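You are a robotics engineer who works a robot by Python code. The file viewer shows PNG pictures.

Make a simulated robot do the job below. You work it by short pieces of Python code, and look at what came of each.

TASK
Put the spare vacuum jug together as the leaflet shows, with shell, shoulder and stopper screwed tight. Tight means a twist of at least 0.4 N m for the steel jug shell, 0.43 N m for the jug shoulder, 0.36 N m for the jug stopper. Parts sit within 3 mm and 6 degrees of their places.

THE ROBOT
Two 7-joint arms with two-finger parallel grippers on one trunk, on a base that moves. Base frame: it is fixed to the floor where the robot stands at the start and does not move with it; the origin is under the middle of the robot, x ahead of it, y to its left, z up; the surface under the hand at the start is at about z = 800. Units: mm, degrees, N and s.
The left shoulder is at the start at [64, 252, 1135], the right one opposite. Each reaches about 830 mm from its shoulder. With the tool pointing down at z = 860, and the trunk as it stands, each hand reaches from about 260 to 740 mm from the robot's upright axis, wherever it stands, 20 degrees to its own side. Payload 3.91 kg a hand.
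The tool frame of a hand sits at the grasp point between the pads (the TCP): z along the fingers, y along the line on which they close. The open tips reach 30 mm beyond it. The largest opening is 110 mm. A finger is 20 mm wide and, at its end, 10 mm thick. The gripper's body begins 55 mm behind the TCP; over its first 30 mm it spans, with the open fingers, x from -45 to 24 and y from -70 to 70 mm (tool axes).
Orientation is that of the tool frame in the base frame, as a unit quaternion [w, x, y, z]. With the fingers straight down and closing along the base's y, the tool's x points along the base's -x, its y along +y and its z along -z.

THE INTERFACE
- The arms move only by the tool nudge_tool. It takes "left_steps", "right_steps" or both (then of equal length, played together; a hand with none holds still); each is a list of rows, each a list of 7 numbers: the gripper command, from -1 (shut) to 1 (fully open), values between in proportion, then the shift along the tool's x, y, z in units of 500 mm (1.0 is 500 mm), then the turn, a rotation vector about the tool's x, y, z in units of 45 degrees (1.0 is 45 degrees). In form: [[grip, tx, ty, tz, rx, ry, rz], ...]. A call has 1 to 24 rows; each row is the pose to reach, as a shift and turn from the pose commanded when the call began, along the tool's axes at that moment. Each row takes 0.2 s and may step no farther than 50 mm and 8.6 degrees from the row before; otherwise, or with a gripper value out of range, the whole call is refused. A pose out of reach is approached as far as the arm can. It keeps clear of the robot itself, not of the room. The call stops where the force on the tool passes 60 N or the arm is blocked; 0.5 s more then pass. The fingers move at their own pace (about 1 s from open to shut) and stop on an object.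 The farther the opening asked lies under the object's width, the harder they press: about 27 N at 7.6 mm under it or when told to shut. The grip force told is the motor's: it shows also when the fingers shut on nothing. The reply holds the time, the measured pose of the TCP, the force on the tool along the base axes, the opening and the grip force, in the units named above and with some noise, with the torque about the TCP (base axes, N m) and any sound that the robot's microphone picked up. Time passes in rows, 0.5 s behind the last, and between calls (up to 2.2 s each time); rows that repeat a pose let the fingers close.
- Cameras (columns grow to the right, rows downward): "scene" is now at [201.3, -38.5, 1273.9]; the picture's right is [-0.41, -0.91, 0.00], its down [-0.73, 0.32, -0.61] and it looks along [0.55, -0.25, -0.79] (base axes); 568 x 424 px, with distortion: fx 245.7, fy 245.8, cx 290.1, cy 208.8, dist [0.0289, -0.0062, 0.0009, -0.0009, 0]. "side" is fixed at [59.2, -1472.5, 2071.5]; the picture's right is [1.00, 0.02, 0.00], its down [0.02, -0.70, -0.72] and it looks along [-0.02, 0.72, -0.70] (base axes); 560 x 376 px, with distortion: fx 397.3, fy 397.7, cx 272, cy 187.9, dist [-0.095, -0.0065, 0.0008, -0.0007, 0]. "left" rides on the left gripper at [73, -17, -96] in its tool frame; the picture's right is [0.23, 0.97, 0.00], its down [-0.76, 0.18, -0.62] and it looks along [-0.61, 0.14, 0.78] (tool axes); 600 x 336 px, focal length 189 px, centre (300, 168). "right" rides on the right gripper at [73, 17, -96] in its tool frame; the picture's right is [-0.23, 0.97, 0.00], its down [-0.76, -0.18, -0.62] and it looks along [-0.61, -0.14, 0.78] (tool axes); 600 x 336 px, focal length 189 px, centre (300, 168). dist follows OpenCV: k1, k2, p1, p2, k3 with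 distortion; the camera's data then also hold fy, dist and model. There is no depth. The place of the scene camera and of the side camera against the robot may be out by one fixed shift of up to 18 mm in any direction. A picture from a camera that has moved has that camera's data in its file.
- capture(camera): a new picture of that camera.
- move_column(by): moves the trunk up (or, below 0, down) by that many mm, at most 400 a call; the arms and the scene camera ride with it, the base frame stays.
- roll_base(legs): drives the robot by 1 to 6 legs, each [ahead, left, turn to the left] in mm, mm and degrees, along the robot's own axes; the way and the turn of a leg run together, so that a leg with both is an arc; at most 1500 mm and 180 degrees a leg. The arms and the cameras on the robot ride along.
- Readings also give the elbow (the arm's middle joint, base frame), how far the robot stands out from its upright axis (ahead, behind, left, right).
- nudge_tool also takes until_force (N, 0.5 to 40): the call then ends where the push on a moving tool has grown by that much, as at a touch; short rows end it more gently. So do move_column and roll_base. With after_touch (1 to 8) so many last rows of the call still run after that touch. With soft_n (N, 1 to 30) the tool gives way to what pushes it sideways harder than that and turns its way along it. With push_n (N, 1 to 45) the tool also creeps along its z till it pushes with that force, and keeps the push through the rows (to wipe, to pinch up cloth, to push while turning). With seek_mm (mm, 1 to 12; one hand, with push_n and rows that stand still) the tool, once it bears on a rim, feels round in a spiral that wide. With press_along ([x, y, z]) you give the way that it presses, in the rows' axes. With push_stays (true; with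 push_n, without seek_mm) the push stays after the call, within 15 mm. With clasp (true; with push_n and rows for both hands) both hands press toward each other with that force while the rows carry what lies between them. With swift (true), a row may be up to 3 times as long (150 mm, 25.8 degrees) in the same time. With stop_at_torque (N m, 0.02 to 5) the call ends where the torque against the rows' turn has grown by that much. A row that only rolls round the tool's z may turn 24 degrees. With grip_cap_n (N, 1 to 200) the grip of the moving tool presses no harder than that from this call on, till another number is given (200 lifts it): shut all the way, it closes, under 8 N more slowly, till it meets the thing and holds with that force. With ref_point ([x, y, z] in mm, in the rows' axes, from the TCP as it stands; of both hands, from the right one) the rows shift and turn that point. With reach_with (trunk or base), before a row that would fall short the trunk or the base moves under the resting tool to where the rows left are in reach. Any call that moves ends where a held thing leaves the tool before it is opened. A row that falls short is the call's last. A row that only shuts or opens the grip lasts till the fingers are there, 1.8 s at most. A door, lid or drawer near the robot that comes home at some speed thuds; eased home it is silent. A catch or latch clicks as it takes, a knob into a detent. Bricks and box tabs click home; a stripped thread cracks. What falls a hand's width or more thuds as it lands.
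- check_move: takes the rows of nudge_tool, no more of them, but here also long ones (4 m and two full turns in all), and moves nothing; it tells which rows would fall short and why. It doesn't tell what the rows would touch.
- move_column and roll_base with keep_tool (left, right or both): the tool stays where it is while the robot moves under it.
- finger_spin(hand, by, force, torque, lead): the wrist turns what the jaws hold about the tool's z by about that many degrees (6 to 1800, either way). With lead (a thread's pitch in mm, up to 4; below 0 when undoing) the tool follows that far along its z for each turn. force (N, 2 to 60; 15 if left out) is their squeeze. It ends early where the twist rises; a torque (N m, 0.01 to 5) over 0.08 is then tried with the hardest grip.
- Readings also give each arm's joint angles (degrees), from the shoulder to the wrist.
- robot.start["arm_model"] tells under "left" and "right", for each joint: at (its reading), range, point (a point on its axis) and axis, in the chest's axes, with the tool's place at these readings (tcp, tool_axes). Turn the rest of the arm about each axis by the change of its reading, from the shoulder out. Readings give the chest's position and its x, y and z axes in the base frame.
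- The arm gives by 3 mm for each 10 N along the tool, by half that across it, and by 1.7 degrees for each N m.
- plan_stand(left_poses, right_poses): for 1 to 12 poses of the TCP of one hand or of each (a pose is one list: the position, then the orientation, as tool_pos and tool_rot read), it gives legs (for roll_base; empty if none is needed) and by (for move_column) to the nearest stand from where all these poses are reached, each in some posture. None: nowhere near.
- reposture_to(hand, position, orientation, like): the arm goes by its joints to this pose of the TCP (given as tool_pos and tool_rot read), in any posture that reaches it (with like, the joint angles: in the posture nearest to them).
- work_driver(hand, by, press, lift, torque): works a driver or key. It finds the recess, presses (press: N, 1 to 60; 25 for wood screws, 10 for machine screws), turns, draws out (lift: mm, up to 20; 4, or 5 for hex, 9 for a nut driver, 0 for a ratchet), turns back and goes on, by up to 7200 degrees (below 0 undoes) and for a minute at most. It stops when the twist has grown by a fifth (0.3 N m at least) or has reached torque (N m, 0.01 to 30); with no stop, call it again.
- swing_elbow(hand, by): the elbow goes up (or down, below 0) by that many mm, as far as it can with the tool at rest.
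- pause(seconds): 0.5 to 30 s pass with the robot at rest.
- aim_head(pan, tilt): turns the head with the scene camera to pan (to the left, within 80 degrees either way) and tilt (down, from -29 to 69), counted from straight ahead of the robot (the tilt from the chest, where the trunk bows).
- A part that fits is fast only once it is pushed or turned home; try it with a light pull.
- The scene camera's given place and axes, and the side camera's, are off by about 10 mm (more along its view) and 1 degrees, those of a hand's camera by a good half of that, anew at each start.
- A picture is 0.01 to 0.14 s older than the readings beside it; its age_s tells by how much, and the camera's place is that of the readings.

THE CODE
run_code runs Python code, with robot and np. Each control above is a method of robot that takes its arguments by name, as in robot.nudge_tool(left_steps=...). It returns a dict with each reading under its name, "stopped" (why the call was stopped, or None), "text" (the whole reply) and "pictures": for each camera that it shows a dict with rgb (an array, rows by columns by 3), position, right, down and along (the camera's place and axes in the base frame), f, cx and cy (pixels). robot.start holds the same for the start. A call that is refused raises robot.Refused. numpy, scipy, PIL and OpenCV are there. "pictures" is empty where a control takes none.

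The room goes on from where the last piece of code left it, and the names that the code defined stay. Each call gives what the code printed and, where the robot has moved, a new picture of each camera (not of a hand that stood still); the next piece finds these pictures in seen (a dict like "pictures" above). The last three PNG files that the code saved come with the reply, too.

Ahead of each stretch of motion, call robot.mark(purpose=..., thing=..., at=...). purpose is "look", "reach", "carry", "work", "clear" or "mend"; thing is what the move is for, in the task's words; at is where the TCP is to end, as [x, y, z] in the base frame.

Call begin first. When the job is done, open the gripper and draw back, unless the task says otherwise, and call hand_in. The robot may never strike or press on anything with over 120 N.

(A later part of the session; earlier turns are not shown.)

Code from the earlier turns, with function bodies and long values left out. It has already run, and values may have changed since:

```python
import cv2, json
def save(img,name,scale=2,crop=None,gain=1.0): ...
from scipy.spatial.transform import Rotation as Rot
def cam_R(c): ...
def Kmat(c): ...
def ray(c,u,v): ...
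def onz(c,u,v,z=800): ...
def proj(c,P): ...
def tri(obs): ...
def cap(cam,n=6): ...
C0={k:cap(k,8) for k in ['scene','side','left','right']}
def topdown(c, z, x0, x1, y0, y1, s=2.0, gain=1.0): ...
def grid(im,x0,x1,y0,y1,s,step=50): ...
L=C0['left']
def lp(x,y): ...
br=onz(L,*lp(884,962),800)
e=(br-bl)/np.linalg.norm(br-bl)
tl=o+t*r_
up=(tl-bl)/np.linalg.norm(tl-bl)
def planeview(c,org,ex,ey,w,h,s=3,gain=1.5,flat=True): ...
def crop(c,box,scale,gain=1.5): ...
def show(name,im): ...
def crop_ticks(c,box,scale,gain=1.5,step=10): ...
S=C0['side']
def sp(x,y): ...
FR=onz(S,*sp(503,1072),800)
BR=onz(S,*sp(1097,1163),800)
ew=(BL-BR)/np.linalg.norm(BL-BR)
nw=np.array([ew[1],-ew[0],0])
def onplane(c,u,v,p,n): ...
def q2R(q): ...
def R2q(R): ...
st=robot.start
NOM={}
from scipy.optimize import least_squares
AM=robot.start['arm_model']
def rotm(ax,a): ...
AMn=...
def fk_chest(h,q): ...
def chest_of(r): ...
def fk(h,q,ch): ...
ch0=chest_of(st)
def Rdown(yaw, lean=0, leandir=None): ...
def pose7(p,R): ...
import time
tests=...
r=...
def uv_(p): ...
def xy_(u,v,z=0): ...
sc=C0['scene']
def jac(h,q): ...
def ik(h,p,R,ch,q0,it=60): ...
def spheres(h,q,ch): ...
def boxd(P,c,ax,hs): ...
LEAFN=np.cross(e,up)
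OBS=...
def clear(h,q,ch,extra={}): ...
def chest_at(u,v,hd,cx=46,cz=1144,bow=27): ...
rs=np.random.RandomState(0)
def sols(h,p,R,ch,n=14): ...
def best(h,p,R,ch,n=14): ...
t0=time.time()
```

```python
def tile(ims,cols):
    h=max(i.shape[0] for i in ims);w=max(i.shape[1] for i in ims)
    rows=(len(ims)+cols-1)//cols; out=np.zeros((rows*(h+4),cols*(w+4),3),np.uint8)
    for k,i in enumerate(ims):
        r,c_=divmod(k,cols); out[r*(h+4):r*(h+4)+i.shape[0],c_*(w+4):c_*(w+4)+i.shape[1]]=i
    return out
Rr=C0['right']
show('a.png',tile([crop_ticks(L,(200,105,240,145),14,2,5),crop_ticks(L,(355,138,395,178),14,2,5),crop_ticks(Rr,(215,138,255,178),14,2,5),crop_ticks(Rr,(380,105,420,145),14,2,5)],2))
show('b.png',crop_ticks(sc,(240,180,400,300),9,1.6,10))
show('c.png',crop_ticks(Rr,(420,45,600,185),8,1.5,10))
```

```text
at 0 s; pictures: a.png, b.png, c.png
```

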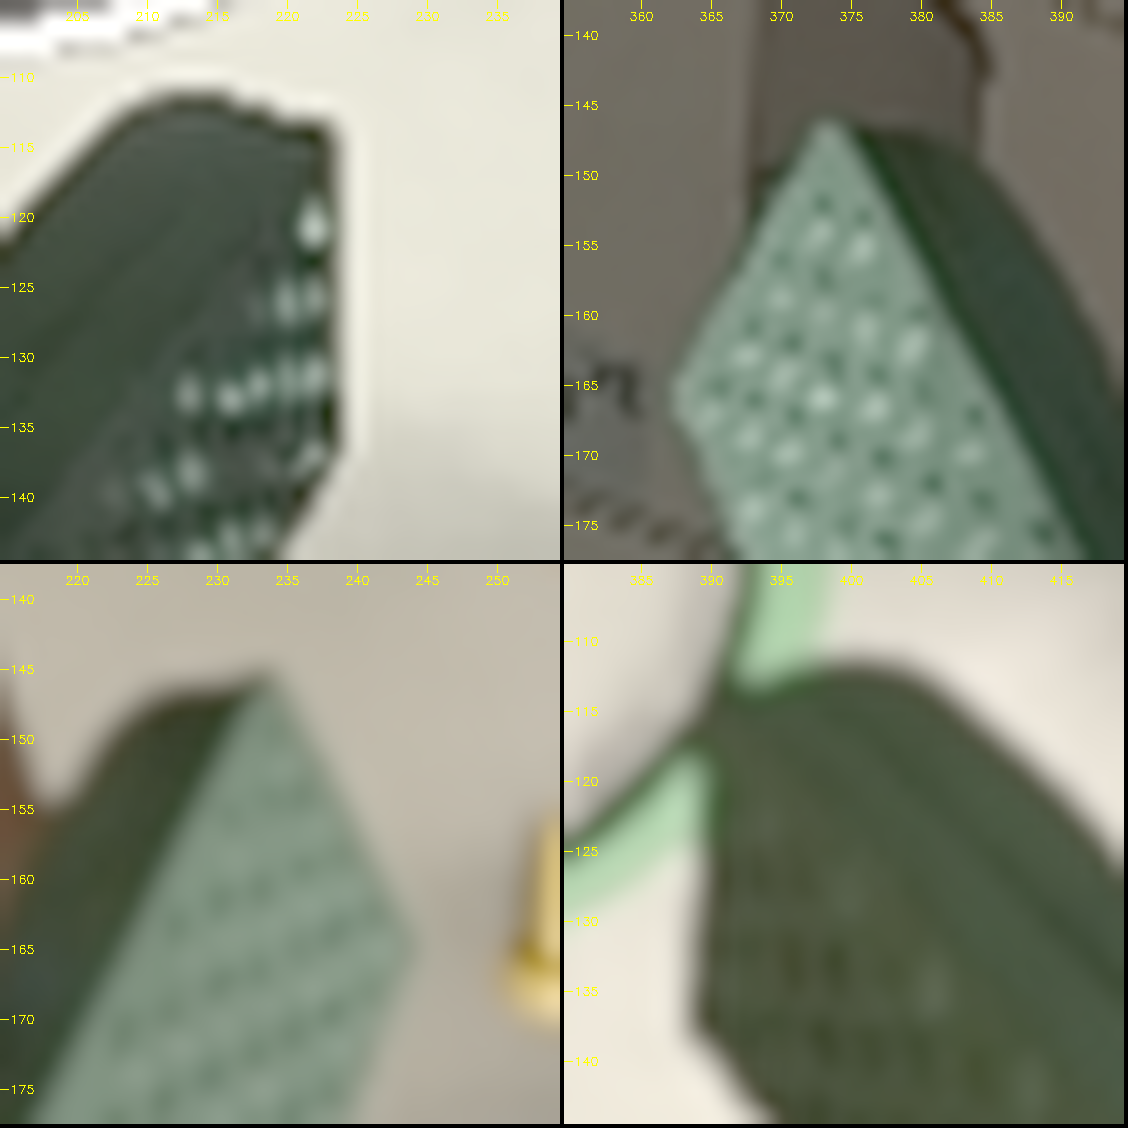

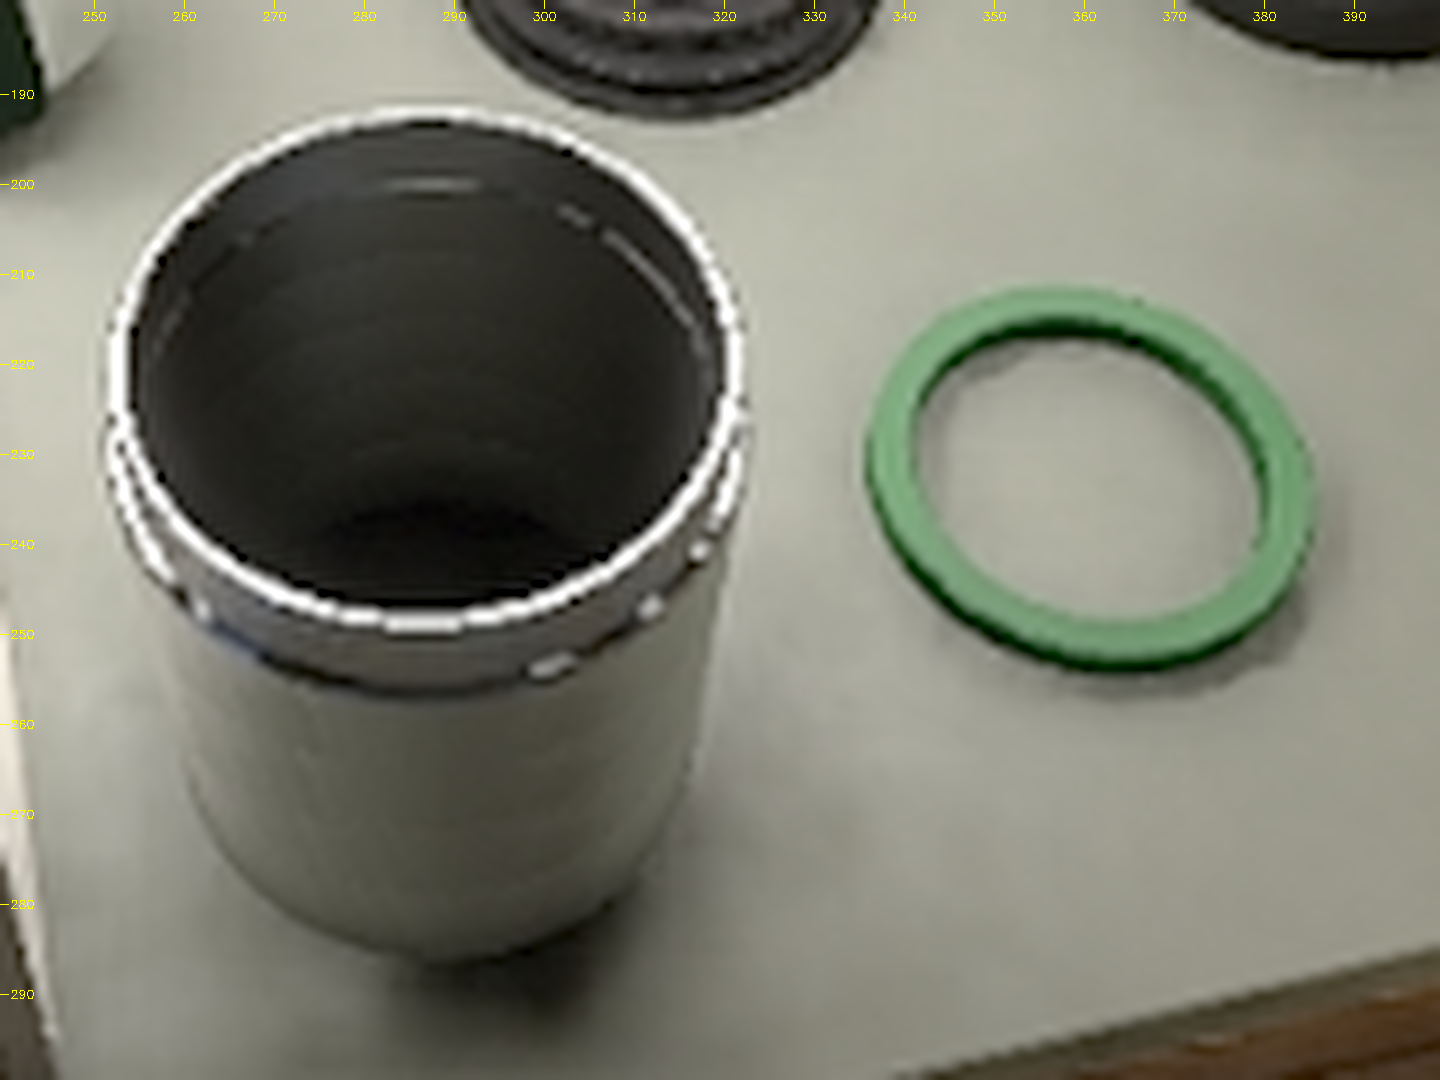

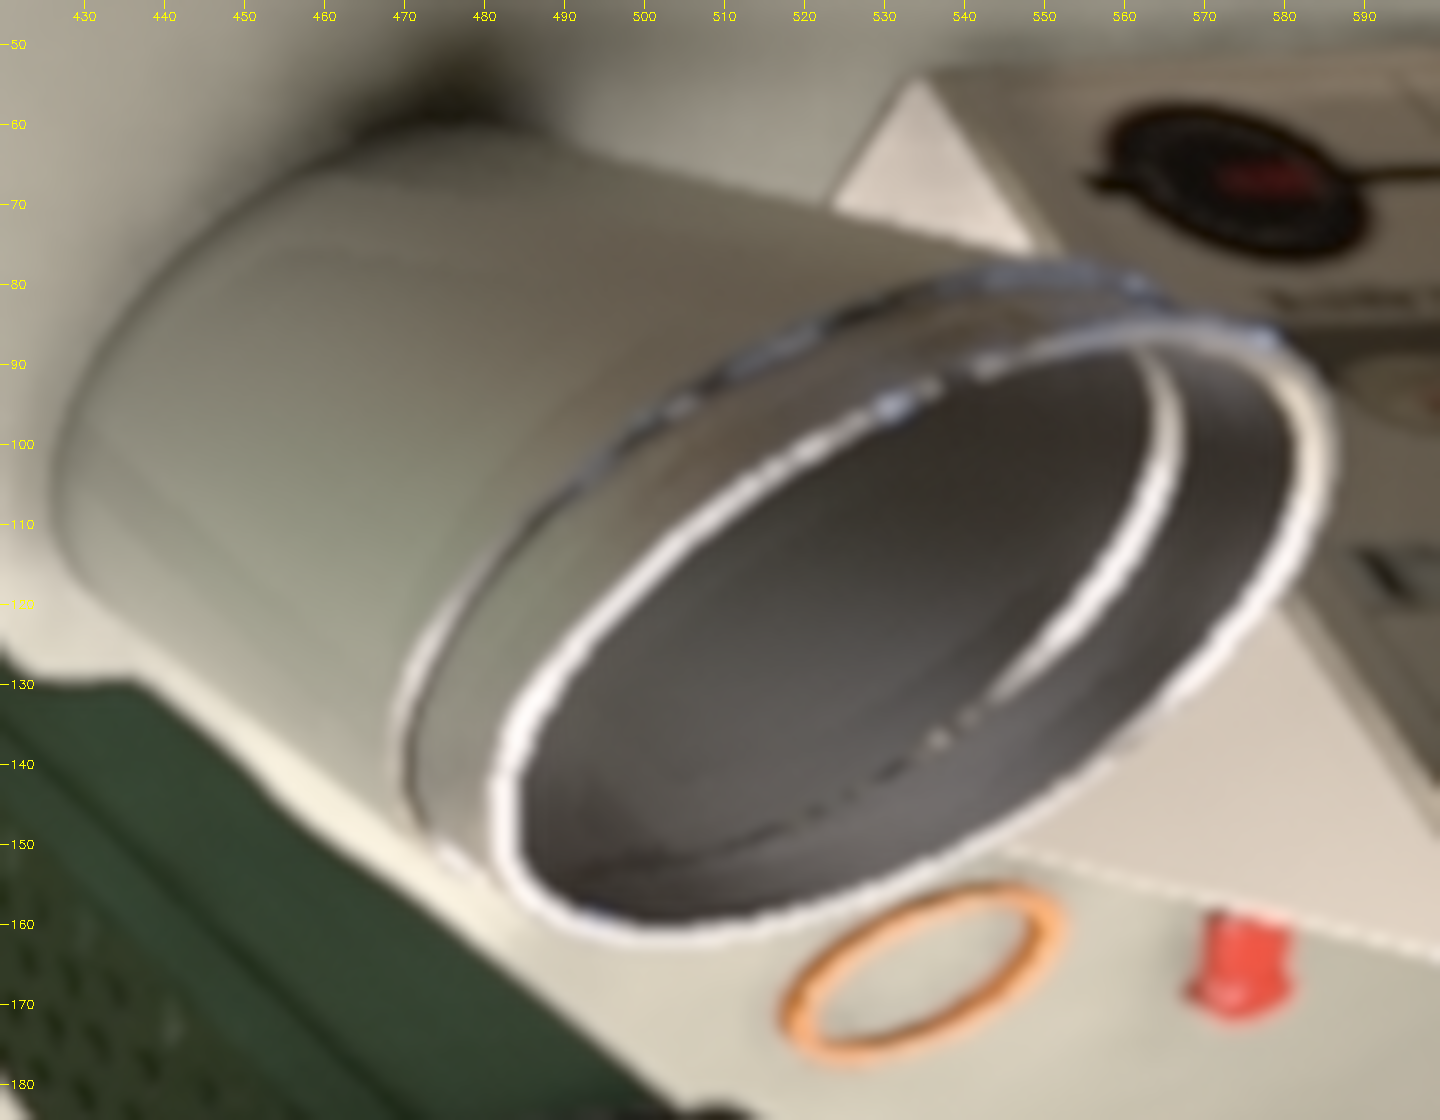

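```python
from scipy.ndimage import map_coordinates, gaussian_filter1d
CAL={k:np.zeros(6) for k in ['left','right','scene','side']}
V={}
def addview(key,name,c): c=dict(c); c['name']=name; V[key]=c; return c
for k in C0: addview(k+'0',k,C0[k])
def cc(c,cal=None):
    d=(cal or CAL)[c['name']] if c.get('calkey') is None else (cal or CAL)[c['calkey']]
    R0=cam_R(c); U,_,Vt=np.linalg.svd(R0); R0=U@Vt
    R1=Rot.from_rotvec(np.radians(d[3:])).as_matrix().T@R0
    o=dict(c); o['position']=np.array(c['position'])+R0.T@d[:3]; o['right'],o['down'],o['along']=R1; return o
def undist(c,uv): return cv2.undistortPoints(np.array(uv,float).reshape(-1,1,2),Kmat(c),np.array(c.get('dist',np.zeros(5)),float)).reshape(-1,2)
def circ_res(c,n,C):
    R=cam_R(c);o=c['position']
    def F(n):
        r=np.c_[n,np.ones(len(n))]@R; P=o+r*((C[2]-o[2])/r[:,2])[:,None]
        return np.hypot(P[:,0]-C[0],P[:,1]-C[1])-C[3]
    f0=F(n);d=0.2/c['f']
    g=np.hypot(F(n+[d,0])-f0,F(n+[0,d])-f0)/0.2
    return f0/g
def circpts(C,a0=0,a1=360,n=60):
    a=np.radians(np.linspace(a0,a1,n,endpoint=(a1-a0)<360)); return np.c_[C[0]+C[3]*np.cos(a),C[1]+C[3]*np.sin(a),np.full(n,C[2])]
def chan(c,ch):
    f=c.get('rgbf',c['rgb']).astype(float)
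    return {'g':lambda:f.mean(2),'green':lambda:f[...,1]-(f[...,0]+f[...,2])/2,'red':lambda:f[...,0]-(f[...,1]+f[...,2])/2,'yel':lambda:(f[...,0]+f[...,1])/2-f[...,2],'blue':lambda:f[...,2]-f[...,0]}[ch]()
def edges(c,C,kind,ch='g',a=(0,360),w=3,n=48,thr=3):
    # kind: '+' value rises outward, '-' falls outward, 'ridge','valley'
    img=chan(c,ch); P=circpts(C,a[0],a[1],n); uv=proj(c,P)
    d=P-np.array([C[0],C[1],C[2]]); tg=np.c_[-d[:,1],d[:,0],0*d[:,2]]/C[3]
    t=proj(c,P+tg*0.3)-uv; t/=np.linalg.norm(t,axis=1)[:,None]; nr=np.c_[t[:,1],-t[:,0]]
    out_=proj(c,P+d/C[3]*0.3)-uv; nr*=np.sign((nr*out_).sum(1))[:,None]
    s=np.arange(-w-1.5,w+1.51,0.1);res=[]
    for p,nn,tt in zip(uv,nr,t):
        if not(3<p[0]<img.shape[1]-4 and 3<p[1]<img.shape[0]-4): continue
        pr=np.mean([map_coordinates(img,[p[1]+s*nn[1]+k*tt[1],p[0]+s*nn[0]+k*tt[0]],order=1) for k in (-.7,0,.7)],0)
        g={'+':lambda:gaussian_filter1d(pr,5,order=1)*10,'-':lambda:-gaussian_filter1d(pr,5,order=1)*10,'ridge':lambda:-gaussian_filter1d(pr,8,order=2)*100,'valley':lambda:gaussian_filter1d(pr,8,order=2)*100}[kind]()
        m=np.abs(s)<=w; i=np.argmax(np.where(m,g,-1e9))
        if g[i]>thr and abs(s[i])<w-0.15: res.append(p+s[i]*nn)
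    return np.array(res).reshape(-1,2)
FING={'left':[((-10,-55,30),(223.7,137.3)),((10,-55,30),(223.6,113.4)),((-10,55,30),(362.1,165.3)),((10,55,30),(373.5,145.5))],
      'right':[((-10,-55,30),(244.5,164.7)),((10,-55,30),(233.7,144.7)),((-10,55,30),(388.4,137.7)),((10,55,30),(390.0,114.3))]}
def toolcam(h):
    c=dict(C0[h]); c['name']=h; c['position']=NOM[h][0]; c['right'],c['down'],c['along']=NOM[h][1]; return c
OBJ={};OBSV=[];PRI=[]
def bundle(free_cams,objs=None,verbose=True):
    objs=list(OBJ) if objs is None else objs
    x0=np.concatenate([CAL[k] for k in free_cams]+[np.array(OBJ[o],float) for o in objs])
    ob=[o for o in OBSV if o[1] in objs]; nn=[undist(V[o[0]],o[2]) for o in ob]
    def unpack(x):
        cal=dict(CAL);i=0
        for k in free_cams: cal[k]=x[i:i+6];i+=6
        O=dict(OBJ)
        for o in objs: O[o]=x[i:i+len(OBJ[o])];i+=len(OBJ[o])
        return cal,O
    def res(x,parts=False):
        cal,O=unpack(x);rr=[];cs={}
        for (vk,on,uv,sg),n in zip(ob,nn):
            if vk not in cs: cs[vk]=cc(V[vk],cal)
            c=cs[vk]
            if len(O[on])==4: rr.append(circ_res(c,n,O[on])/sg*min(1,np.sqrt(10/len(n))))
            else:
                q=cam_R(c)@(O[on]-c['position']); rr.append((q[:2]/q[2]-n[0])*c['f']/sg)
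        if parts: return rr
        for k in free_cams:
            if k in FING:
                c=cc(toolcam(k),cal); rr.append((proj(c,[f[0] for f in FING[k]])-np.array([f[1] for f in FING[k]])).ravel()/0.4)
                rr.append(cal[k]/np.array([4,4,6,.5,.5,.5]))
            else: rr.append(cal[k]/np.array([15,15,18,1,1,1]))
        for names,f in PRI:
            if any(n_ in objs for n_ in names): rr.append(np.atleast_1d(f(O)))
        return np.concatenate(rr)
    s=least_squares(res,x0,loss='soft_l1',x_scale='jac',max_nfev=60)
    cal,O=unpack(s.x);CAL.update(cal);OBJ.update(O)
    if verbose:
        try: sd=np.sqrt(np.diag(np.linalg.inv(s.jac.T@s.jac+1e-9*np.eye(len(x0)))))
        except: sd=0*s.x
        sc_,sO=unpack(sd)
        for k in free_cams: print(k,CAL[k].round(2),'+-',sc_[k].round(2))
        for o in objs: print(o,np.round(OBJ[o],1),'+-',np.round(sO[o],1))
        bad=[(o[0],o[1],round(float(np.sqrt((r_**2).sum()/min(len(r_),10))),1)) for o,r_ in zip(ob,res(s.x,True))]
        print('worst',sorted(bad,key=lambda b:-b[2])[:5])
def pt(name,init,*obs,sg=0.6):
    OBJ[name]=np.array(init,float)
    for vk,u,v in obs: OBSV.append((vk,name,np.array([[u,v]],float),sg))
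def zpri(name,z,s): PRI.append(([name],lambda O,n=name:(O[n][2]-z)/s))
def add(vk,name,uv,sg=0.4):
    global OBSV
    OBSV=[o for o in OBSV if not(o[0]==vk and o[1]==name)]
    if len(uv): OBSV.append((vk,name,np.array(uv,float).reshape(-1,2),sg))
def cp(box,scale,pts): return [(box[0]+(x+.5)/scale-.5,box[1]+(y+.5)/scale-.5) for x,y in pts]
def overlay(vk,circs=(),box=None,scale=4,gain=1.5,pts=(),lines=(),obs=False,step=10):
    c=cc(V[vk]); box=box or (0,0,c['rgb'].shape[1],c['rgb'].shape[0]); im=crop_ticks(c,box,scale,gain,step)
    f=lambda uv:((np.array(uv)-box[:2]+.5)*scale-.5)
    for C in circs:
        for p in f(proj(c,circpts(OBJ[C] if isinstance(C,str) else C,n=72))): cv2.circle(im,(int(round(p[0])),int(round(p[1]))),1,(255,0,255),-1)
        if obs and isinstance(C,str):
            for o in OBSV:
                if o[0]==vk and o[1]==C:
                    for p in f(o[2]): cv2.circle(im,(int(p[0]),int(p[1])),1,(0,255,255),-1)
    for P in pts:
        p=f(proj(c,OBJ[P] if isinstance(P,str) else P))[0]; cv2.drawMarker(im,(int(round(p[0])),int(round(p[1]))),(255,0,0),cv2.MARKER_CROSS,9,1)
    for ln in lines:
        cv2.polylines(im,[np.round(f(proj(c,ln))).astype(np.int32)],False,(0,255,255),1)
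    return im
OBJ['shelltop']=np.array([405,-108,950,54.])
add('scene0','shelltop',cp((240,180),9,[(430,112),(735,365),(420,624),(118,370),(220,180),(640,180),(640,555),(210,550)]))
add('right0','shelltop',cp((420,45),8,[(1170,330),(1318,450),(1180,680),(670,937),(503,810),(680,540),(890,405),(940,866)]))
add('left0','shelltop',[lp(*p) for p in [(1200,686),(1080,850),(1380,765),(1500,970),(1100,970),(1115,730)]])
OBJ['green_o']=np.array([400,-277,808,54.]);OBJ['green_i']=np.array([400,-277,808,44.])
add('scene0','green_o',cp((240,180),9,[(1060,285),(1240,355),(1313,490),(1130,658),(868,460),(960,600),(930,330)]))
add('scene0','green_i',cp((240,180),9,[(1060,317),(1268,490),(1120,621),(913,450),(1200,370)]))
add('right0','green_o',cp((190,95),7,[(1085,130),(1235,272),(1120,215),(1350,240)]))
add('right0','green_i',cp((190,95),7,[(1122,120),(1240,236),(1425,70)]))
PRI.append((['green_o','green_i'],lambda O:(O['green_o'][:3]-O['green_i'][:3])/0.1)); zpri('green_o',808,2)
OBJ['brass']=np.array([355,-493,804,61.]); zpri('brass',804,1.5)
add('scene0','brass',[(x/3-.33,y/3-.33) for x,y in [(1320,584),(1260,635),(1370,711),(1434,665),(1290,682),(1400,612)]])
add('right0','brass',cp((190,95),7,[(320,90),(550,303),(735,130),(400,235),(690,245)]))
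add('side0','brass',[sp(*p) for p in [(636,932),(583,978),(652,1031),(708,985)]])
add('side0','green_o',[sp(*p) for p in [(650,789),(609,822),(665,858),(707,828)]])
pt('leafBR',br,('left0',*lp(884,962)),('scene0',245.5,301.2),('right0',*cp((420,45),8,[(918,74)])[0]));zpri('leafBR',801,2)
pt('pinhead',[468,-556,830],('scene0',*cp((260,100),8,[(1390,543)])[0]),('right0',*cp((225,140),8,[(245,232)])[0]),('side0',*sp(783,1030)),sg=1)
pt('blue',[552,-595,808],('scene0',*cp((260,100),8,[(1320,397)])[0]),('right0',*cp((225,140),8,[(222,394)])[0]),('side0',*sp(860,1065)),sg=1)
pt('basec',[600,-268,816],('scene0',*cp((260,100),8,[(437,575)])[0]),('right0',*cp((225,140),8,[(1208,348)])[0]),('left0',270-1-(790/6)+.42,210-1-(480/6)+.42),('side0',*sp(840,812)))
pt('ctrBR',BR,('side0',*sp(1097,1163)),('scene0',*cp((260,100),8,[(1160,72)])[0]),sg=1.5);zpri('ctrBR',800,2)
pt('ctrFR',FR,('side0',*sp(503,1072)),('right0',178,41.5),sg=1);zpri('ctrFR',800,2)
bundle(['left','right','scene','side'])
```

```text
left [ 1.14  0.7   2.75  0.29  0.03 -0.31] +- [0.71 0.95 0.45 0.37 0.24 0.22]
right [-10.1   -1.28   6.71   0.13   0.86  -0.29] +- [0.47 0.82 0.44 0.28 0.16 0.14]
scene [-4.42 11.83 -0.42 -0.38 -0.28  0.36] +- [2.14 2.32 2.02 0.33 0.26 0.24]
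side [-1.02 -1.11 25.88 -0.16  0.24  0.52] +- [12.08 12.13 13.44  0.4   0.43  0.48]
shelltop [ 403.1 -115.9  943.3   55.1] +- [1.  0.5 0.9 0.2]
green_o [ 393.  -284.6  807.1   52.7] +- [1.6 0.8 1.2 0.4]
green_i [ 393.  -284.6  807.1   42.2] +- [1.6 0.8 1.2 0.4]
brass [ 351.4 -492.9  803.2   60.4] +- [1.8 1.3 1.4 0.5]
leafBR [356.   -9.3 800.7] +- [1.5 1.1 1.6]
pinhead [ 476.2 -560.5  815.5] +- [3.1 2.7 3.4]
blue [ 544.7 -596.3  810.3] +- [3.6 3.1 3.5]
basec [ 592.3 -273.2  814.3] +- [2.5 1.3 2.3]
ctrBR [ 746.2 -699.3  799.7] +- [5.6 5.4 1.9]
ctrFR [ 208.4 -596.2  799.4] +- [1.9 2.2 2. ]
worst [('left0', 'shelltop', 4.1), ('right0', 'brass', 1.5), ('right0', 'shelltop', 1.3), ('right0', 'green_o', 1.3), ('scene0', 'brass', 1.3)]
at 0 s; pictures: none, as the robot has not moved
```

```python
def auto(vk,name,kind,ch='g',a=(0,360),w=2.5,n=48,thr=3,sg=0.4):
    uv=edges(cc(V[vk]),OBJ[name],kind,ch,a,w,n,thr); add(vk,name,uv,sg); return len(uv)
for it in range(2):
    for vk in ['scene0','right0','left0']: auto(vk,'shelltop','ridge',w=3,thr=8)
    for vk in ['scene0','right0','side0']:
        auto(vk,'brass','ridge','yel',w=2,thr=2,sg=.5)
    OBJ.setdefault('green_m',np.array([393,-284.6,806,47.5]))
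    for vk in ['scene0','right0','side0']:
        add(vk,'green_o',[]);add(vk,'green_i',[])
        auto(vk,'green_m','ridge','green',w=2,thr=1,sg=.6)
    OBJ.pop('green_o',None);OBJ.pop('green_i',None); PRI[:]=[p for p in PRI if 'green_o' not in p[0]]
    if it==0: zpri('green_m',806,2)
    bundle(['left','right','scene','side'],verbose=it==1)
show('a.png',overlay('left0',['shelltop'],(80,0,330,200),5,1.5,['basec','leafBR'],obs=True))
show('b.png',overlay('scene0',['shelltop','green_m','brass'],(230,100,500,310),5,1.5,['basec','leafBR','blue','pinhead'],obs=True))
```

```text
left [ 0.8   0.3   2.72  0.17  0.14 -0.18] +- [0.64 0.81 0.43 0.31 0.22 0.2 ]
right [-9.68 -0.42  6.94  0.42  0.67 -0.09] +- [0.4  0.77 0.42 0.27 0.14 0.12]
scene [-4.96  8.38 -0.92 -0.73 -0.19  0.2 ] +- [1.77 2.24 1.63 0.32 0.22 0.2 ]
side [ 0.42 -1.34 19.18 -0.25  0.16  0.45] +- [11.4  11.91 11.9   0.39  0.4   0.45]
shelltop [ 404.8 -116.3  942.9   55.1] +- [0.8 0.4 0.8 0.1]
brass [ 352.5 -494.8  803.5   59.5] +- [1.5 0.9 1.3 0.3]
leafBR [356.5  -9.1 800.3] +- [1.3 0.9 1.6]
pinhead [ 476.8 -562.5  813.5] +- [2.9 2.6 3.3]
blue [ 545.7 -598.6  807.7] +- [3.3 2.9 3.4]
basec [ 593.6 -274.1  812. ] +- [2.3 1.2 2.3]
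ctrBR [ 748.4 -701.2  799.3] +- [5.5 5.4 2.1]
ctrFR [ 206.6 -596.3  799. ] +- [1.9 2.3 2.2]
green_m [ 393.5 -285.5  806.4   47.4] +- [1.3 0.7 1.1 0.3]
worst [('left0', 'shelltop', 1.3), ('right0', 'shelltop', 1.1), ('side0', 'ctrFR', 0.9), ('scene0', 'green_m', 0.7), ('right0', 'green_m', 0.7)]
at 0 s; pictures: a.png, b.png
```

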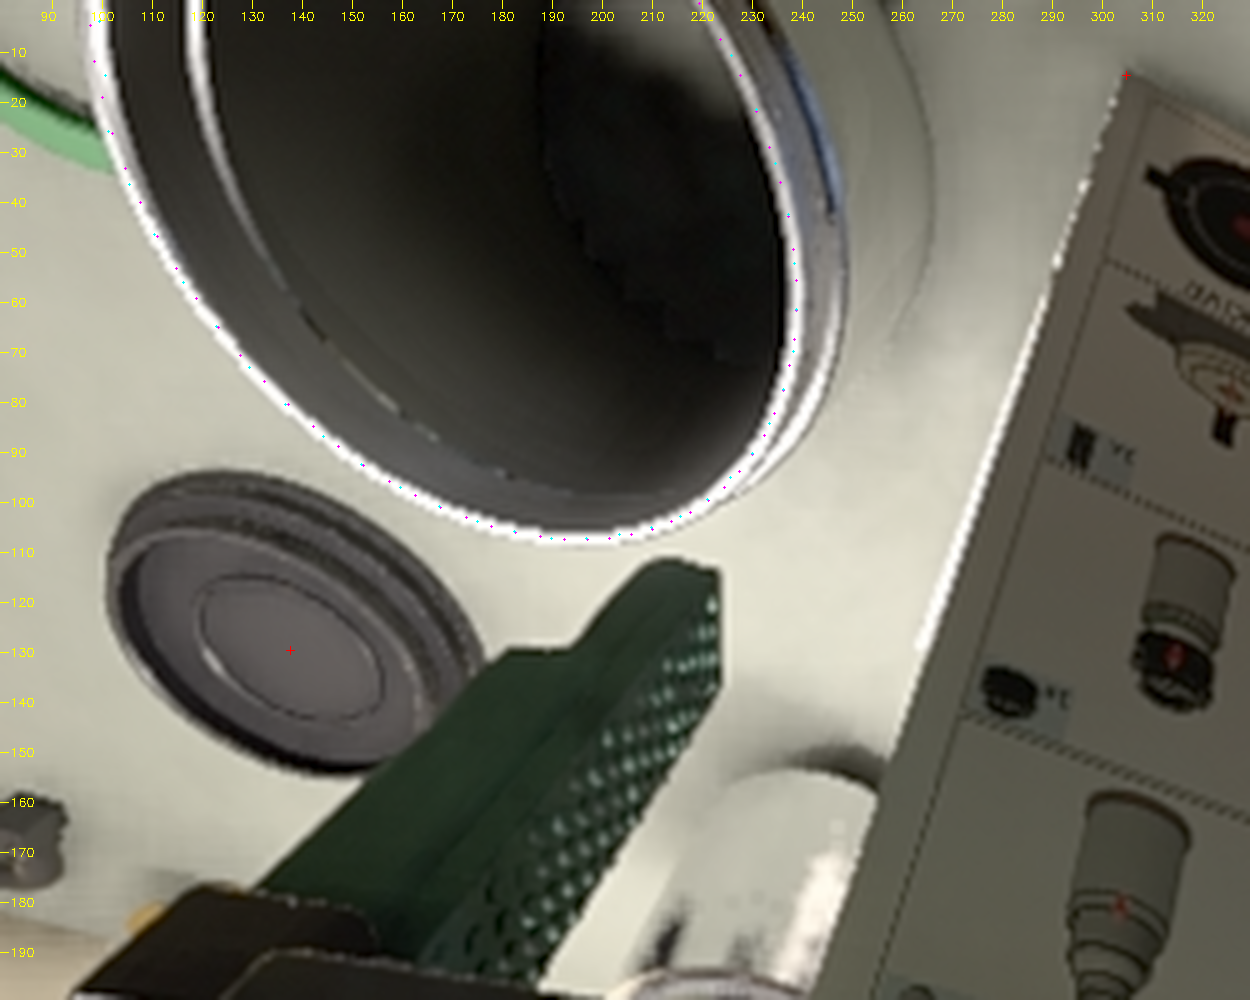

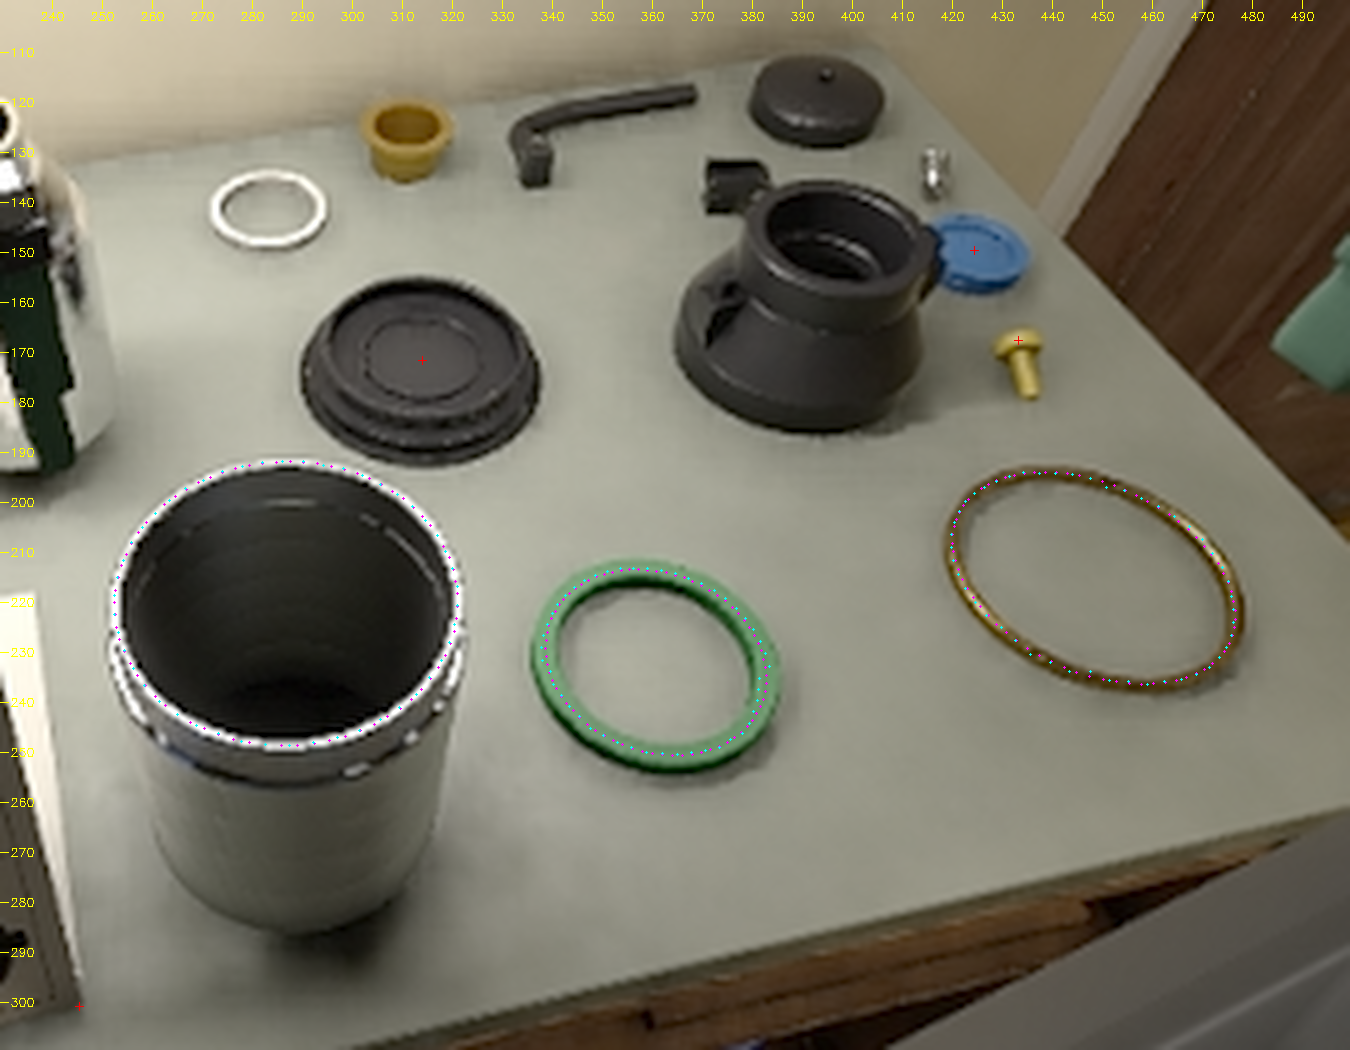

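```python
show('a.png',tile([overlay('left0',[],(95,88,185,160),10,2.0,step=5),overlay('scene0',[],(283,148,345,198),14,2.0,step=5)],2))
show('b.png',overlay('side0',[],(375,125,465,235),11,1.2,step=5))
```

```text
at 0 s; pictures: a.png, b.png
```

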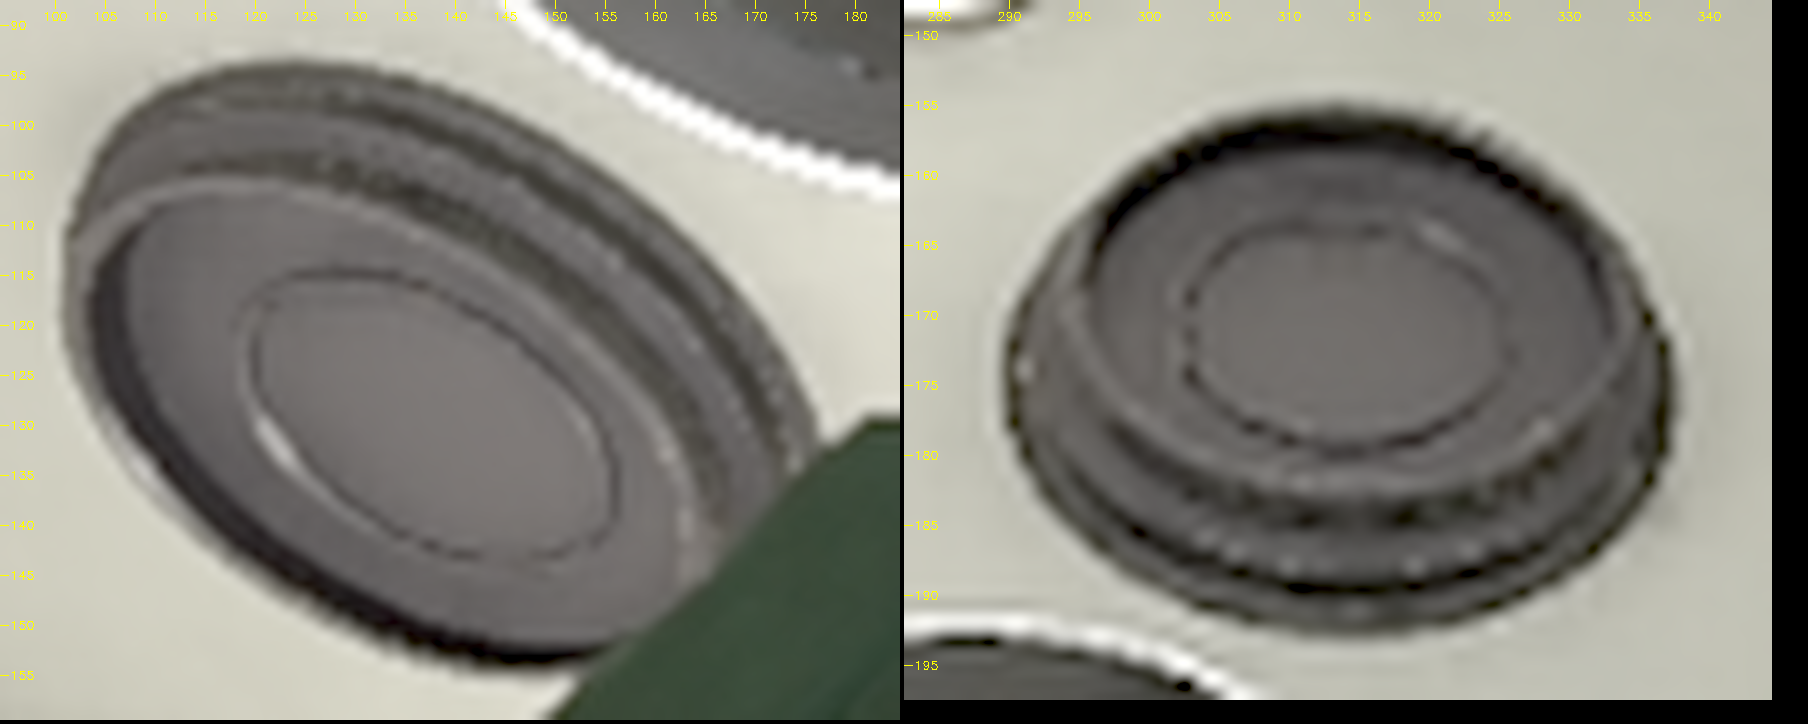

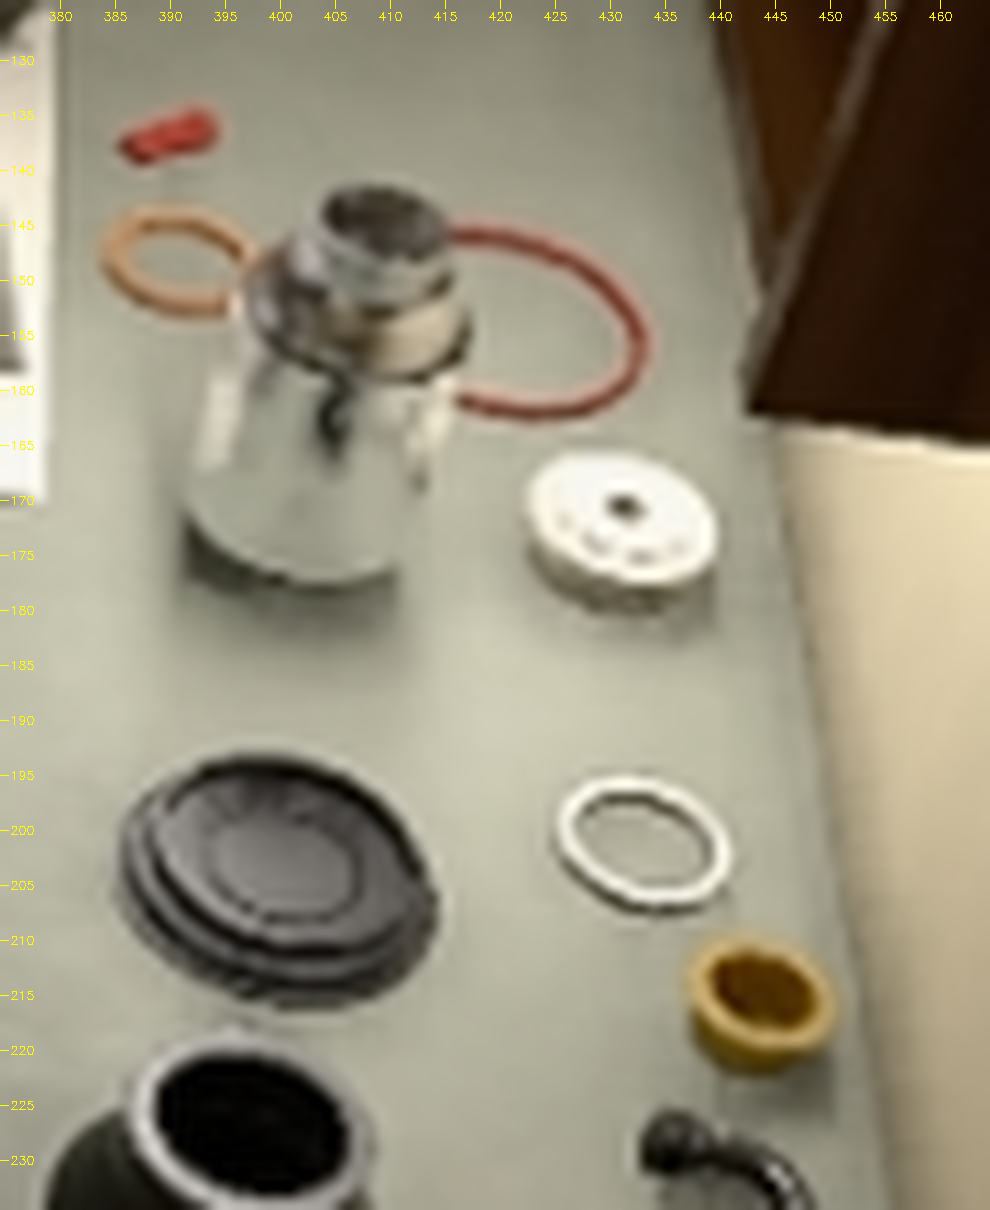

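```python
def same_axis(a,b,s=0.2): PRI.append(([a,b],lambda O,a=a,b=b:(O[a][:2]-O[b][:2])/s))
bl_=lambda pts:cp((95,88),10,pts); bs_=lambda pts:cp((283,148),14,[(x-904,y) for x,y in pts]); bsd=lambda pts:cp((375,125),11,pts)
OBJ['b_rim']=np.array([593,-274,822,50.]);OBJ['b_seat']=np.array([593,-274,812,30.]);OBJ['b_fl']=np.array([593,-274,801,64.]);OBJ['b_t2']=np.array([593,-274,812,59.])
add('left0','b_rim',bl_([(230,183),(410,230),(600,360),(685,515),(78,270),(130,450),(130,205)]))
add('scene0','b_rim',bs_([(1072,305),(1140,415),(1330,481),(1545,428),(1630,310),(1340,104)]))
add('left0','b_seat',bl_([(250,345),(350,270),(500,315),(615,470),(520,557),(350,510)]))
add('scene0','b_seat',bs_([(1188,330),(1340,226),(1510,335),(1340,447),(1230,403)]))
add('left0','b_fl',bl_([(300,62),(450,93),(600,175),(750,310),(815,410),(170,85)]))
add('scene0','b_fl',bs_([(1005,385),(1100,548),(1360,638),(1600,545),(1675,400)]))
add('left0','b_t2',bl_([(330,118),(515,187),(615,260),(695,345),(200,108)]))
add('scene0','b_t2',bs_([(1205,535),(1290,563),(1415,565),(1470,548),(1060,440)]))
for n in ['b_seat','b_fl','b_t2']: same_axis('b_rim',n)
zpri('b_fl',800.5,1)
OBJ['s_top']=np.array([535,-465,880,36.]);OBJ['s_bot']=np.array([535,-465,800,60.]);same_axis('s_top','s_bot');zpri('s_bot',800,1)
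add('scene0','s_top',cp((260,100),8,[(1090,297),(972,355),(1140,468),(1237,410),(1030,437),(1190,330)]))
add('right0','s_top',cp((225,140),8,[(600,350),(470,430),(605,533),(733,440),(510,375),(690,375)]))
add('side0','s_top',[sp(*p) for p in [(828,884),(792,908),(835,937),(871,915)]])
add('scene0','s_bot',cp((260,100),8,[(1080,690),(900,625),(1180,660),(980,672)]));add('right0','s_bot',cp((225,140),8,[(600,127),(480,160),(730,170)]))
OBJ['white']=np.array([750,-248,803,33.]);zpri('white',803,1)
add('scene0','white',cp((260,100),8,[(190,277),(104,335),(190,392),(276,333)]));add('side0','white',bsd([(635,785),(565,835),(660,903),(724,852)]))
OBJ['red']=np.array([775,85,803,64.]);zpri('red',804,1.5);add('side0','red',bsd([(480,235),(590,268),(641,345),(540,413),(470,402),(620,392)]))
OBJ['orange']=np.array([635,125,803,34.]);zpri('orange',803,1.5);add('side0','orange',bsd([(170,218),(110,257),(200,312),(240,245),(140,293)]));add('right0','orange',cp((420,45),8,[(1000,893),(790,1020),(850,1055),(1050,920),(980,1010),(880,935)]))
OBJ['f_top']=np.array([660,-40,980,25.]);add('side0','f_top',bsd([(375,186),(322,215),(385,258),(450,225)]));add('scene0','f_top',[(x/3-.33,y/3-.33) for x,y in [(675,358),(698,375),(680,394),(660,358)]])
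bundle(['left','right','scene','side'])
```

```text
left [ 1.02  0.02  2.65  0.05  0.06 -0.21] +- [0.42 0.71 0.42 0.26 0.14 0.17]
right [-9.5  -0.23  7.    0.5   0.6  -0.06] +- [0.35 0.68 0.4  0.23 0.11 0.1 ]
scene [-3.46  7.32 -2.22 -0.86 -0.39  0.22] +- [1.46 1.51 1.47 0.21 0.18 0.17]
side [-3.1  14.31 25.42  0.21  0.31  0.18] +- [8.29 9.13 8.75 0.31 0.29 0.26]
shelltop [ 405.  -116.5  942.6   55.1] +- [0.6 0.4 0.7 0.1]
brass [ 352.5 -495.1  802.7   59.6] +- [1.3 0.9 1.4 0.3]
leafBR [356.8  -9.  799.8] +- [1.1 0.9 1.6]
pinhead [ 476.8 -562.7  812.6] +- [2.7 2.5 3.1]
blue [ 545.5 -598.5  807. ] +- [3.1 2.6 3.2]
basec [ 593.6 -274.2  812.2] +- [1.9 1.2 1.7]
ctrBR [ 747.4 -699.3  799.2] +- [5.1 5.2 2.1]
ctrFR [ 206.2 -596.5  799. ] +- [1.7 2.4 2.3]
green_m [ 393.4 -285.5  806.    47.4] +- [1.2 0.7 1.1 0.3]
b_rim [ 594.7 -274.   823.4   50. ] +- [1.9 1.2 1.3 0.4]
b_seat [ 594.7 -274.   811.7   30.3] +- [1.9 1.2 1.4 0.4]
b_fl [ 594.8 -273.9  800.4   63.3] +- [1.9 1.2 1.  0.6]
b_t2 [ 594.8 -274.   813.5   59.9] +- [1.9 1.2 1.7 1. ]
s_top [ 529.4 -464.3  875.    38.1] +- [1.8 0.9 1.3 0.5]
s_bot [ 529.3 -464.3  800.4   59.3] +- [1.8 0.9 1.  1.4]
white [ 751.  -253.   803.    32.3] +- [2.4 1.5 0.9 0.6]
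red [775.7  77.2 804.   64.7] +- [3.7 4.  1.5 1.9]
orange [636.6 117.5 803.4  32.6] +- [2.7 2.9 1.5 0.5]
f_top [644.1 -75.1 974.8  24.3] +- [3.5 2.1 2.4 1.5]
worst [('side0', 's_top', 1.6), ('left0', 'shelltop', 1.4), ('side0', 'ctrFR', 1.2), ('left0', 'b_seat', 1.2), ('scene0', 'leafBR', 1.1)]
at 0 s; pictures: none, as the robot has not moved
```

```python
Lc=cc(V['left0']);Sc=cc(V['side0']);SCc=cc(V['scene0'])
FR=OBJ['ctrFR'].copy();BR=OBJ['ctrBR'].copy()
BL=onz(Sc,*sp(992,487),800); ew=(BL-BR)*[1,1,0];ew/=np.linalg.norm(ew);nw=np.array([ew[1],-ew[0],0]);print('yaw',np.degrees(np.arctan2(nw[1],nw[0])),'wall u',uv_(BR))
cb=onplane(Sc,*sp(1333,695),BR,nw);cf=onz(Sc,*sp(1012,650),cb[2]);print('cab',cb,uv_(cf))
br=OBJ['leafBR'].copy();bl=onz(Lc,*lp(296,622),800);e=(br-bl)/np.linalg.norm(br-bl)
r_=ray(Lc,*lp(151,62));o=Lc['position'];tl=o+r_*((bl-o)@e)/(r_@e);up=(tl-bl)/np.linalg.norm(tl-bl);LEAFN=np.cross(e,up)
print(uv_(br),uv_(bl),uv_(tl),tl,'TR side px',proj(Sc,br+tl-bl),sp(763,497),'TL',proj(Sc,tl),sp(763,312))
OBS['leaflet']=((br+tl)/2,np.array([e,up,LEAFN]),np.array([212,152,3]))
OBS['cabinet']=(xy_(uv_(cf)[0]+120,550,cb[2]+300),np.array([nw,ew,[0,0,1]]),np.array([120,520,300]))
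OBS['wall']=(xy_(uv_(BR)[0]+100,500,1200),np.array([nw,ew,[0,0,1]]),np.array([100,1500,1200]))
OBS['counter']=(xy_(280,550,400),np.array([nw,ew,[0,0,1]]),np.array([280,550,400]))
FLASK={'flask':(np.array([644,-75,887.]),np.eye(3),np.array([42,42,88]))}
def ik_low(h,p,R,ch,n=12,extra={}):
    ss=sols(h,p,R,ch,n)
    if not ss: return None
    cl=[min(clear(h,q,ch,extra).values()) for q in ss]
    zs=[fk(h,q,ch)[2][3][2] for q in ss]
    good=[i for i in range(len(ss)) if cl[i]>15]
    i=min(good,key=lambda i:zs[i]) if good else int(np.argmax(cl))
    return round(max(cl)),round(cl[i]),ss[i].round(0).astype(int).tolist(),round(zs[i])
def sols(h,p,R,ch,n=14):
    out=[]
    for i in range(n):
        q0=np.array([rs.uniform(0,130),rs.uniform(10,100),rs.uniform(-40,100),rs.uniform(30,120),rs.uniform(50,130),-rs.uniform(40,110),rs.uniform(-90,90)])
        if h=='left': q0[2]*=-1
        q,er=ik(h,p,R,ch,q0,40)
        if er==0: out.append(q)
    return out
for h in AMn: print(h,AMn[h]['ax'].round(2).tolist())
T=dict(red=([735,27,830],50,0,FLASK),flask=([644,-75,985],40,15,{}),flaskin=(xy_(240,430,1150),20,15,{}),orange=([637,118,830],60,0,{}),lever=([655,212,832],70,20,{}),stopper=([780,-80,845],30,0,{}),cap=([695,-610,835],-20,0,{}),cup=([765,-345,845],0,0,{}),brass=([400,-495,830],0,0,{}),green=([393,-285,830],20,0,{}),site=(xy_(240,430,842),20,0,{}),top=(xy_(240,430,1090),20,0,{}))
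for stand in [(-195,470,30),(-200,520,25)]:
    ch=chest_at(*stand);print(stand,uv_(ch[0]+ch[1]@np.array([20,-252,0])))
    for n,(p,yaw,lean,ex) in T.items(): print('  ',n,ik_low('right',p,Rdown(yaw,lean),ch,16,ex))
```

```text
yaw -11.000135735367861 wall u [550.85300447   2.36769464]
cab [ 757.33726672 -648.21522937 1324.25853159] [320.39596719  52.60005947]
[ 35.69536745 605.44239376] [  33.08526967 1024.83454344] [ 184.3513589 1025.6674494] [ 582.89639214  375.12981714 1061.29146029] TR side px [[380.52134124 123.22218986]] (380.375, 123.875) TL [[380.38892535  77.18893086]] (380.375, 77.625)
left [[0.0, -1.0, 0.0], [-0.35, 0.0, 0.94], [-0.92, -0.17, -0.34], [0.38, -0.41, -0.83], [0.17, 0.91, -0.37], [-0.89, -0.02, -0.45], [-0.45, 0.0, 0.89]]
right [[0.0, -1.0, 0.0], [-0.92, 0.0, -0.38], [0.02, -1.0, -0.05], [-0.86, -0.04, 0.5], [0.35, 0.67, 0.66], [0.66, -0.67, 0.34], [0.45, 0.0, -0.89]]
(-195, 470, 30) [-12.36873186 285.00586779]
   red (-37, -37, [93, 5, -60, 50, 55, -94, 6], 1016)
   flask (61, 61, [86, 29, -44, 110, 60, -114, 38], 999)
   flaskin (71, 28, [126, 58, -55, 133, 109, -114, 77], 1182)
   orange (11, 11, [95, -3, -71, 56, 61, -93, 14], 1019)
   lever (-5, -5, [97, -10, -75, 44, 63, -68, 1], 1033)
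   stopper (15, 15, [89, 17, -47, 58, 49, -100, 16], 999)
   cap (17, 17, [45, 45, 30, 74, 27, -113, 4], 928)
   cup (-2, -2, [64, 40, -14, 81, 44, -111, 25], 946)
   brass (79, 79, [-18, 23, 54, 143, 53, -114, 10], 912)
   green None
   site (91, 54, [49, 47, -33, 133, 57, -114, 57], 922)
   top (40, 36, [115, 57, -57, 130, 111, -114, 77], 1145)
(-200, 520, 25) [-34.18699997 319.79246249]
   red (-37, -37, [92, 6, -59, 54, 54, -96, 4], 1007)
   flask (61, 61, [85, 29, -43, 111, 61, -114, 33], 996)
   flaskin (71, 44, [123, 60, -51, 132, 108, -114, 69], 1171)
   orange (12, 12, [93, -1, -71, 64, 60, -95, 13], 1008)
   lever (0, 0, [93, -7, -71, 54, 57, -73, 1], 1012)
   stopper (15, 15, [88, 15, -45, 58, 46, -101, 11], 994)
   cap (17, 16, [66, 33, 42, 62, -7, -111, -20], 942)
   cup (-2, -2, [82, 52, -51, 75, 67, -94, 29], 1024)
   brass (79, 79, [-14, 28, 54, 136, 54, -114, 4], 911)
   green None
   site (91, 54, [47, 47, -29, 133, 57, -114, 48], 922)
   top (40, 40, [115, 60, -58, 129, 110, -114, 68], 1146)
at 0 s; pictures: none, as the robot has not moved
```

```python
LAST={'r':robot.start}
def rep(r,hands=('left','right'),extra=True):
    LAST['r']=r
    print('t',r.get('time'),'stopped:',r['stopped'])
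    for h in hands:
        if h+'_tool_pos' in r: print(h,r[h+'_tool_pos'],r[h+'_tool_rot'],'F',r[h+'_ft_force'],'T',r[h+'_wrist_torque'],'open',r[h+'_opening'],'grip',r[h+'_grip_force'],'\n   q',r[h+'_joint angles'],'elbow',r[h+'_elbow'])
    if extra:
        known=('time','left_','right_','trunk','robot x','stands','chest','head')
        for ln in r['text'].split('\n'):
            if not ln.startswith(known): print('  |',ln)
robot.mark(purpose='reach',thing='jug base',at=[291,-403,1195])
r=robot.move_column(by=110); print(r['text']); LAST['r']=r
```

```text
time: 1.9
left_tool_pos: [433.4, 2.6, 1149.6]
left_tool_rot: [-0.003, -0.001, 1.0, 0.002]
left_ft_force: [-0.3, -0.3, -0.5]
left_wrist_torque: [0.01, 0.0, 0.01]
left_opening: 110.1
left_grip_force: 0.0
left_joint angles: [90.1, 7.4, -63.0, 88.8, 79.9, -115.4, 77.1]
left_elbow: [343.7, 265.5, 1214.2]
right_tool_pos: [293.1, -401.2, 1192.9]
right_tool_rot: [-0.004, 0.0, 1.0, 0.0]
right_ft_force: [-0.3, -0.9, 0.4]
right_wrist_torque: [-0.02, 0.01, -0.02]
right_opening: 110.1
right_grip_force: 0.1
right_joint angles: [12.3, 108.3, 11.8, 125.7, 113.7, -91.4, 37.3]
right_elbow: [32.9, -567.4, 1364.1]
trunk travel left (down, up): [-508.0, 6.0]
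robot x, y, heading: [-1.5, 3.1, -0.0]
stands out: [479.0, 280.0, 338.0, 644.0]
chest position: [-8.1, -1.3, 1255.7]
chest axes: [[0.9873, 0.0001, -0.1591], [-0.0001, 1.0, 0.0001], [0.1591, 0.0, 0.9873]]
head pan, tilt: [-24.0, 52.6]
at 2 s; pictures: scene, right, left, side
```

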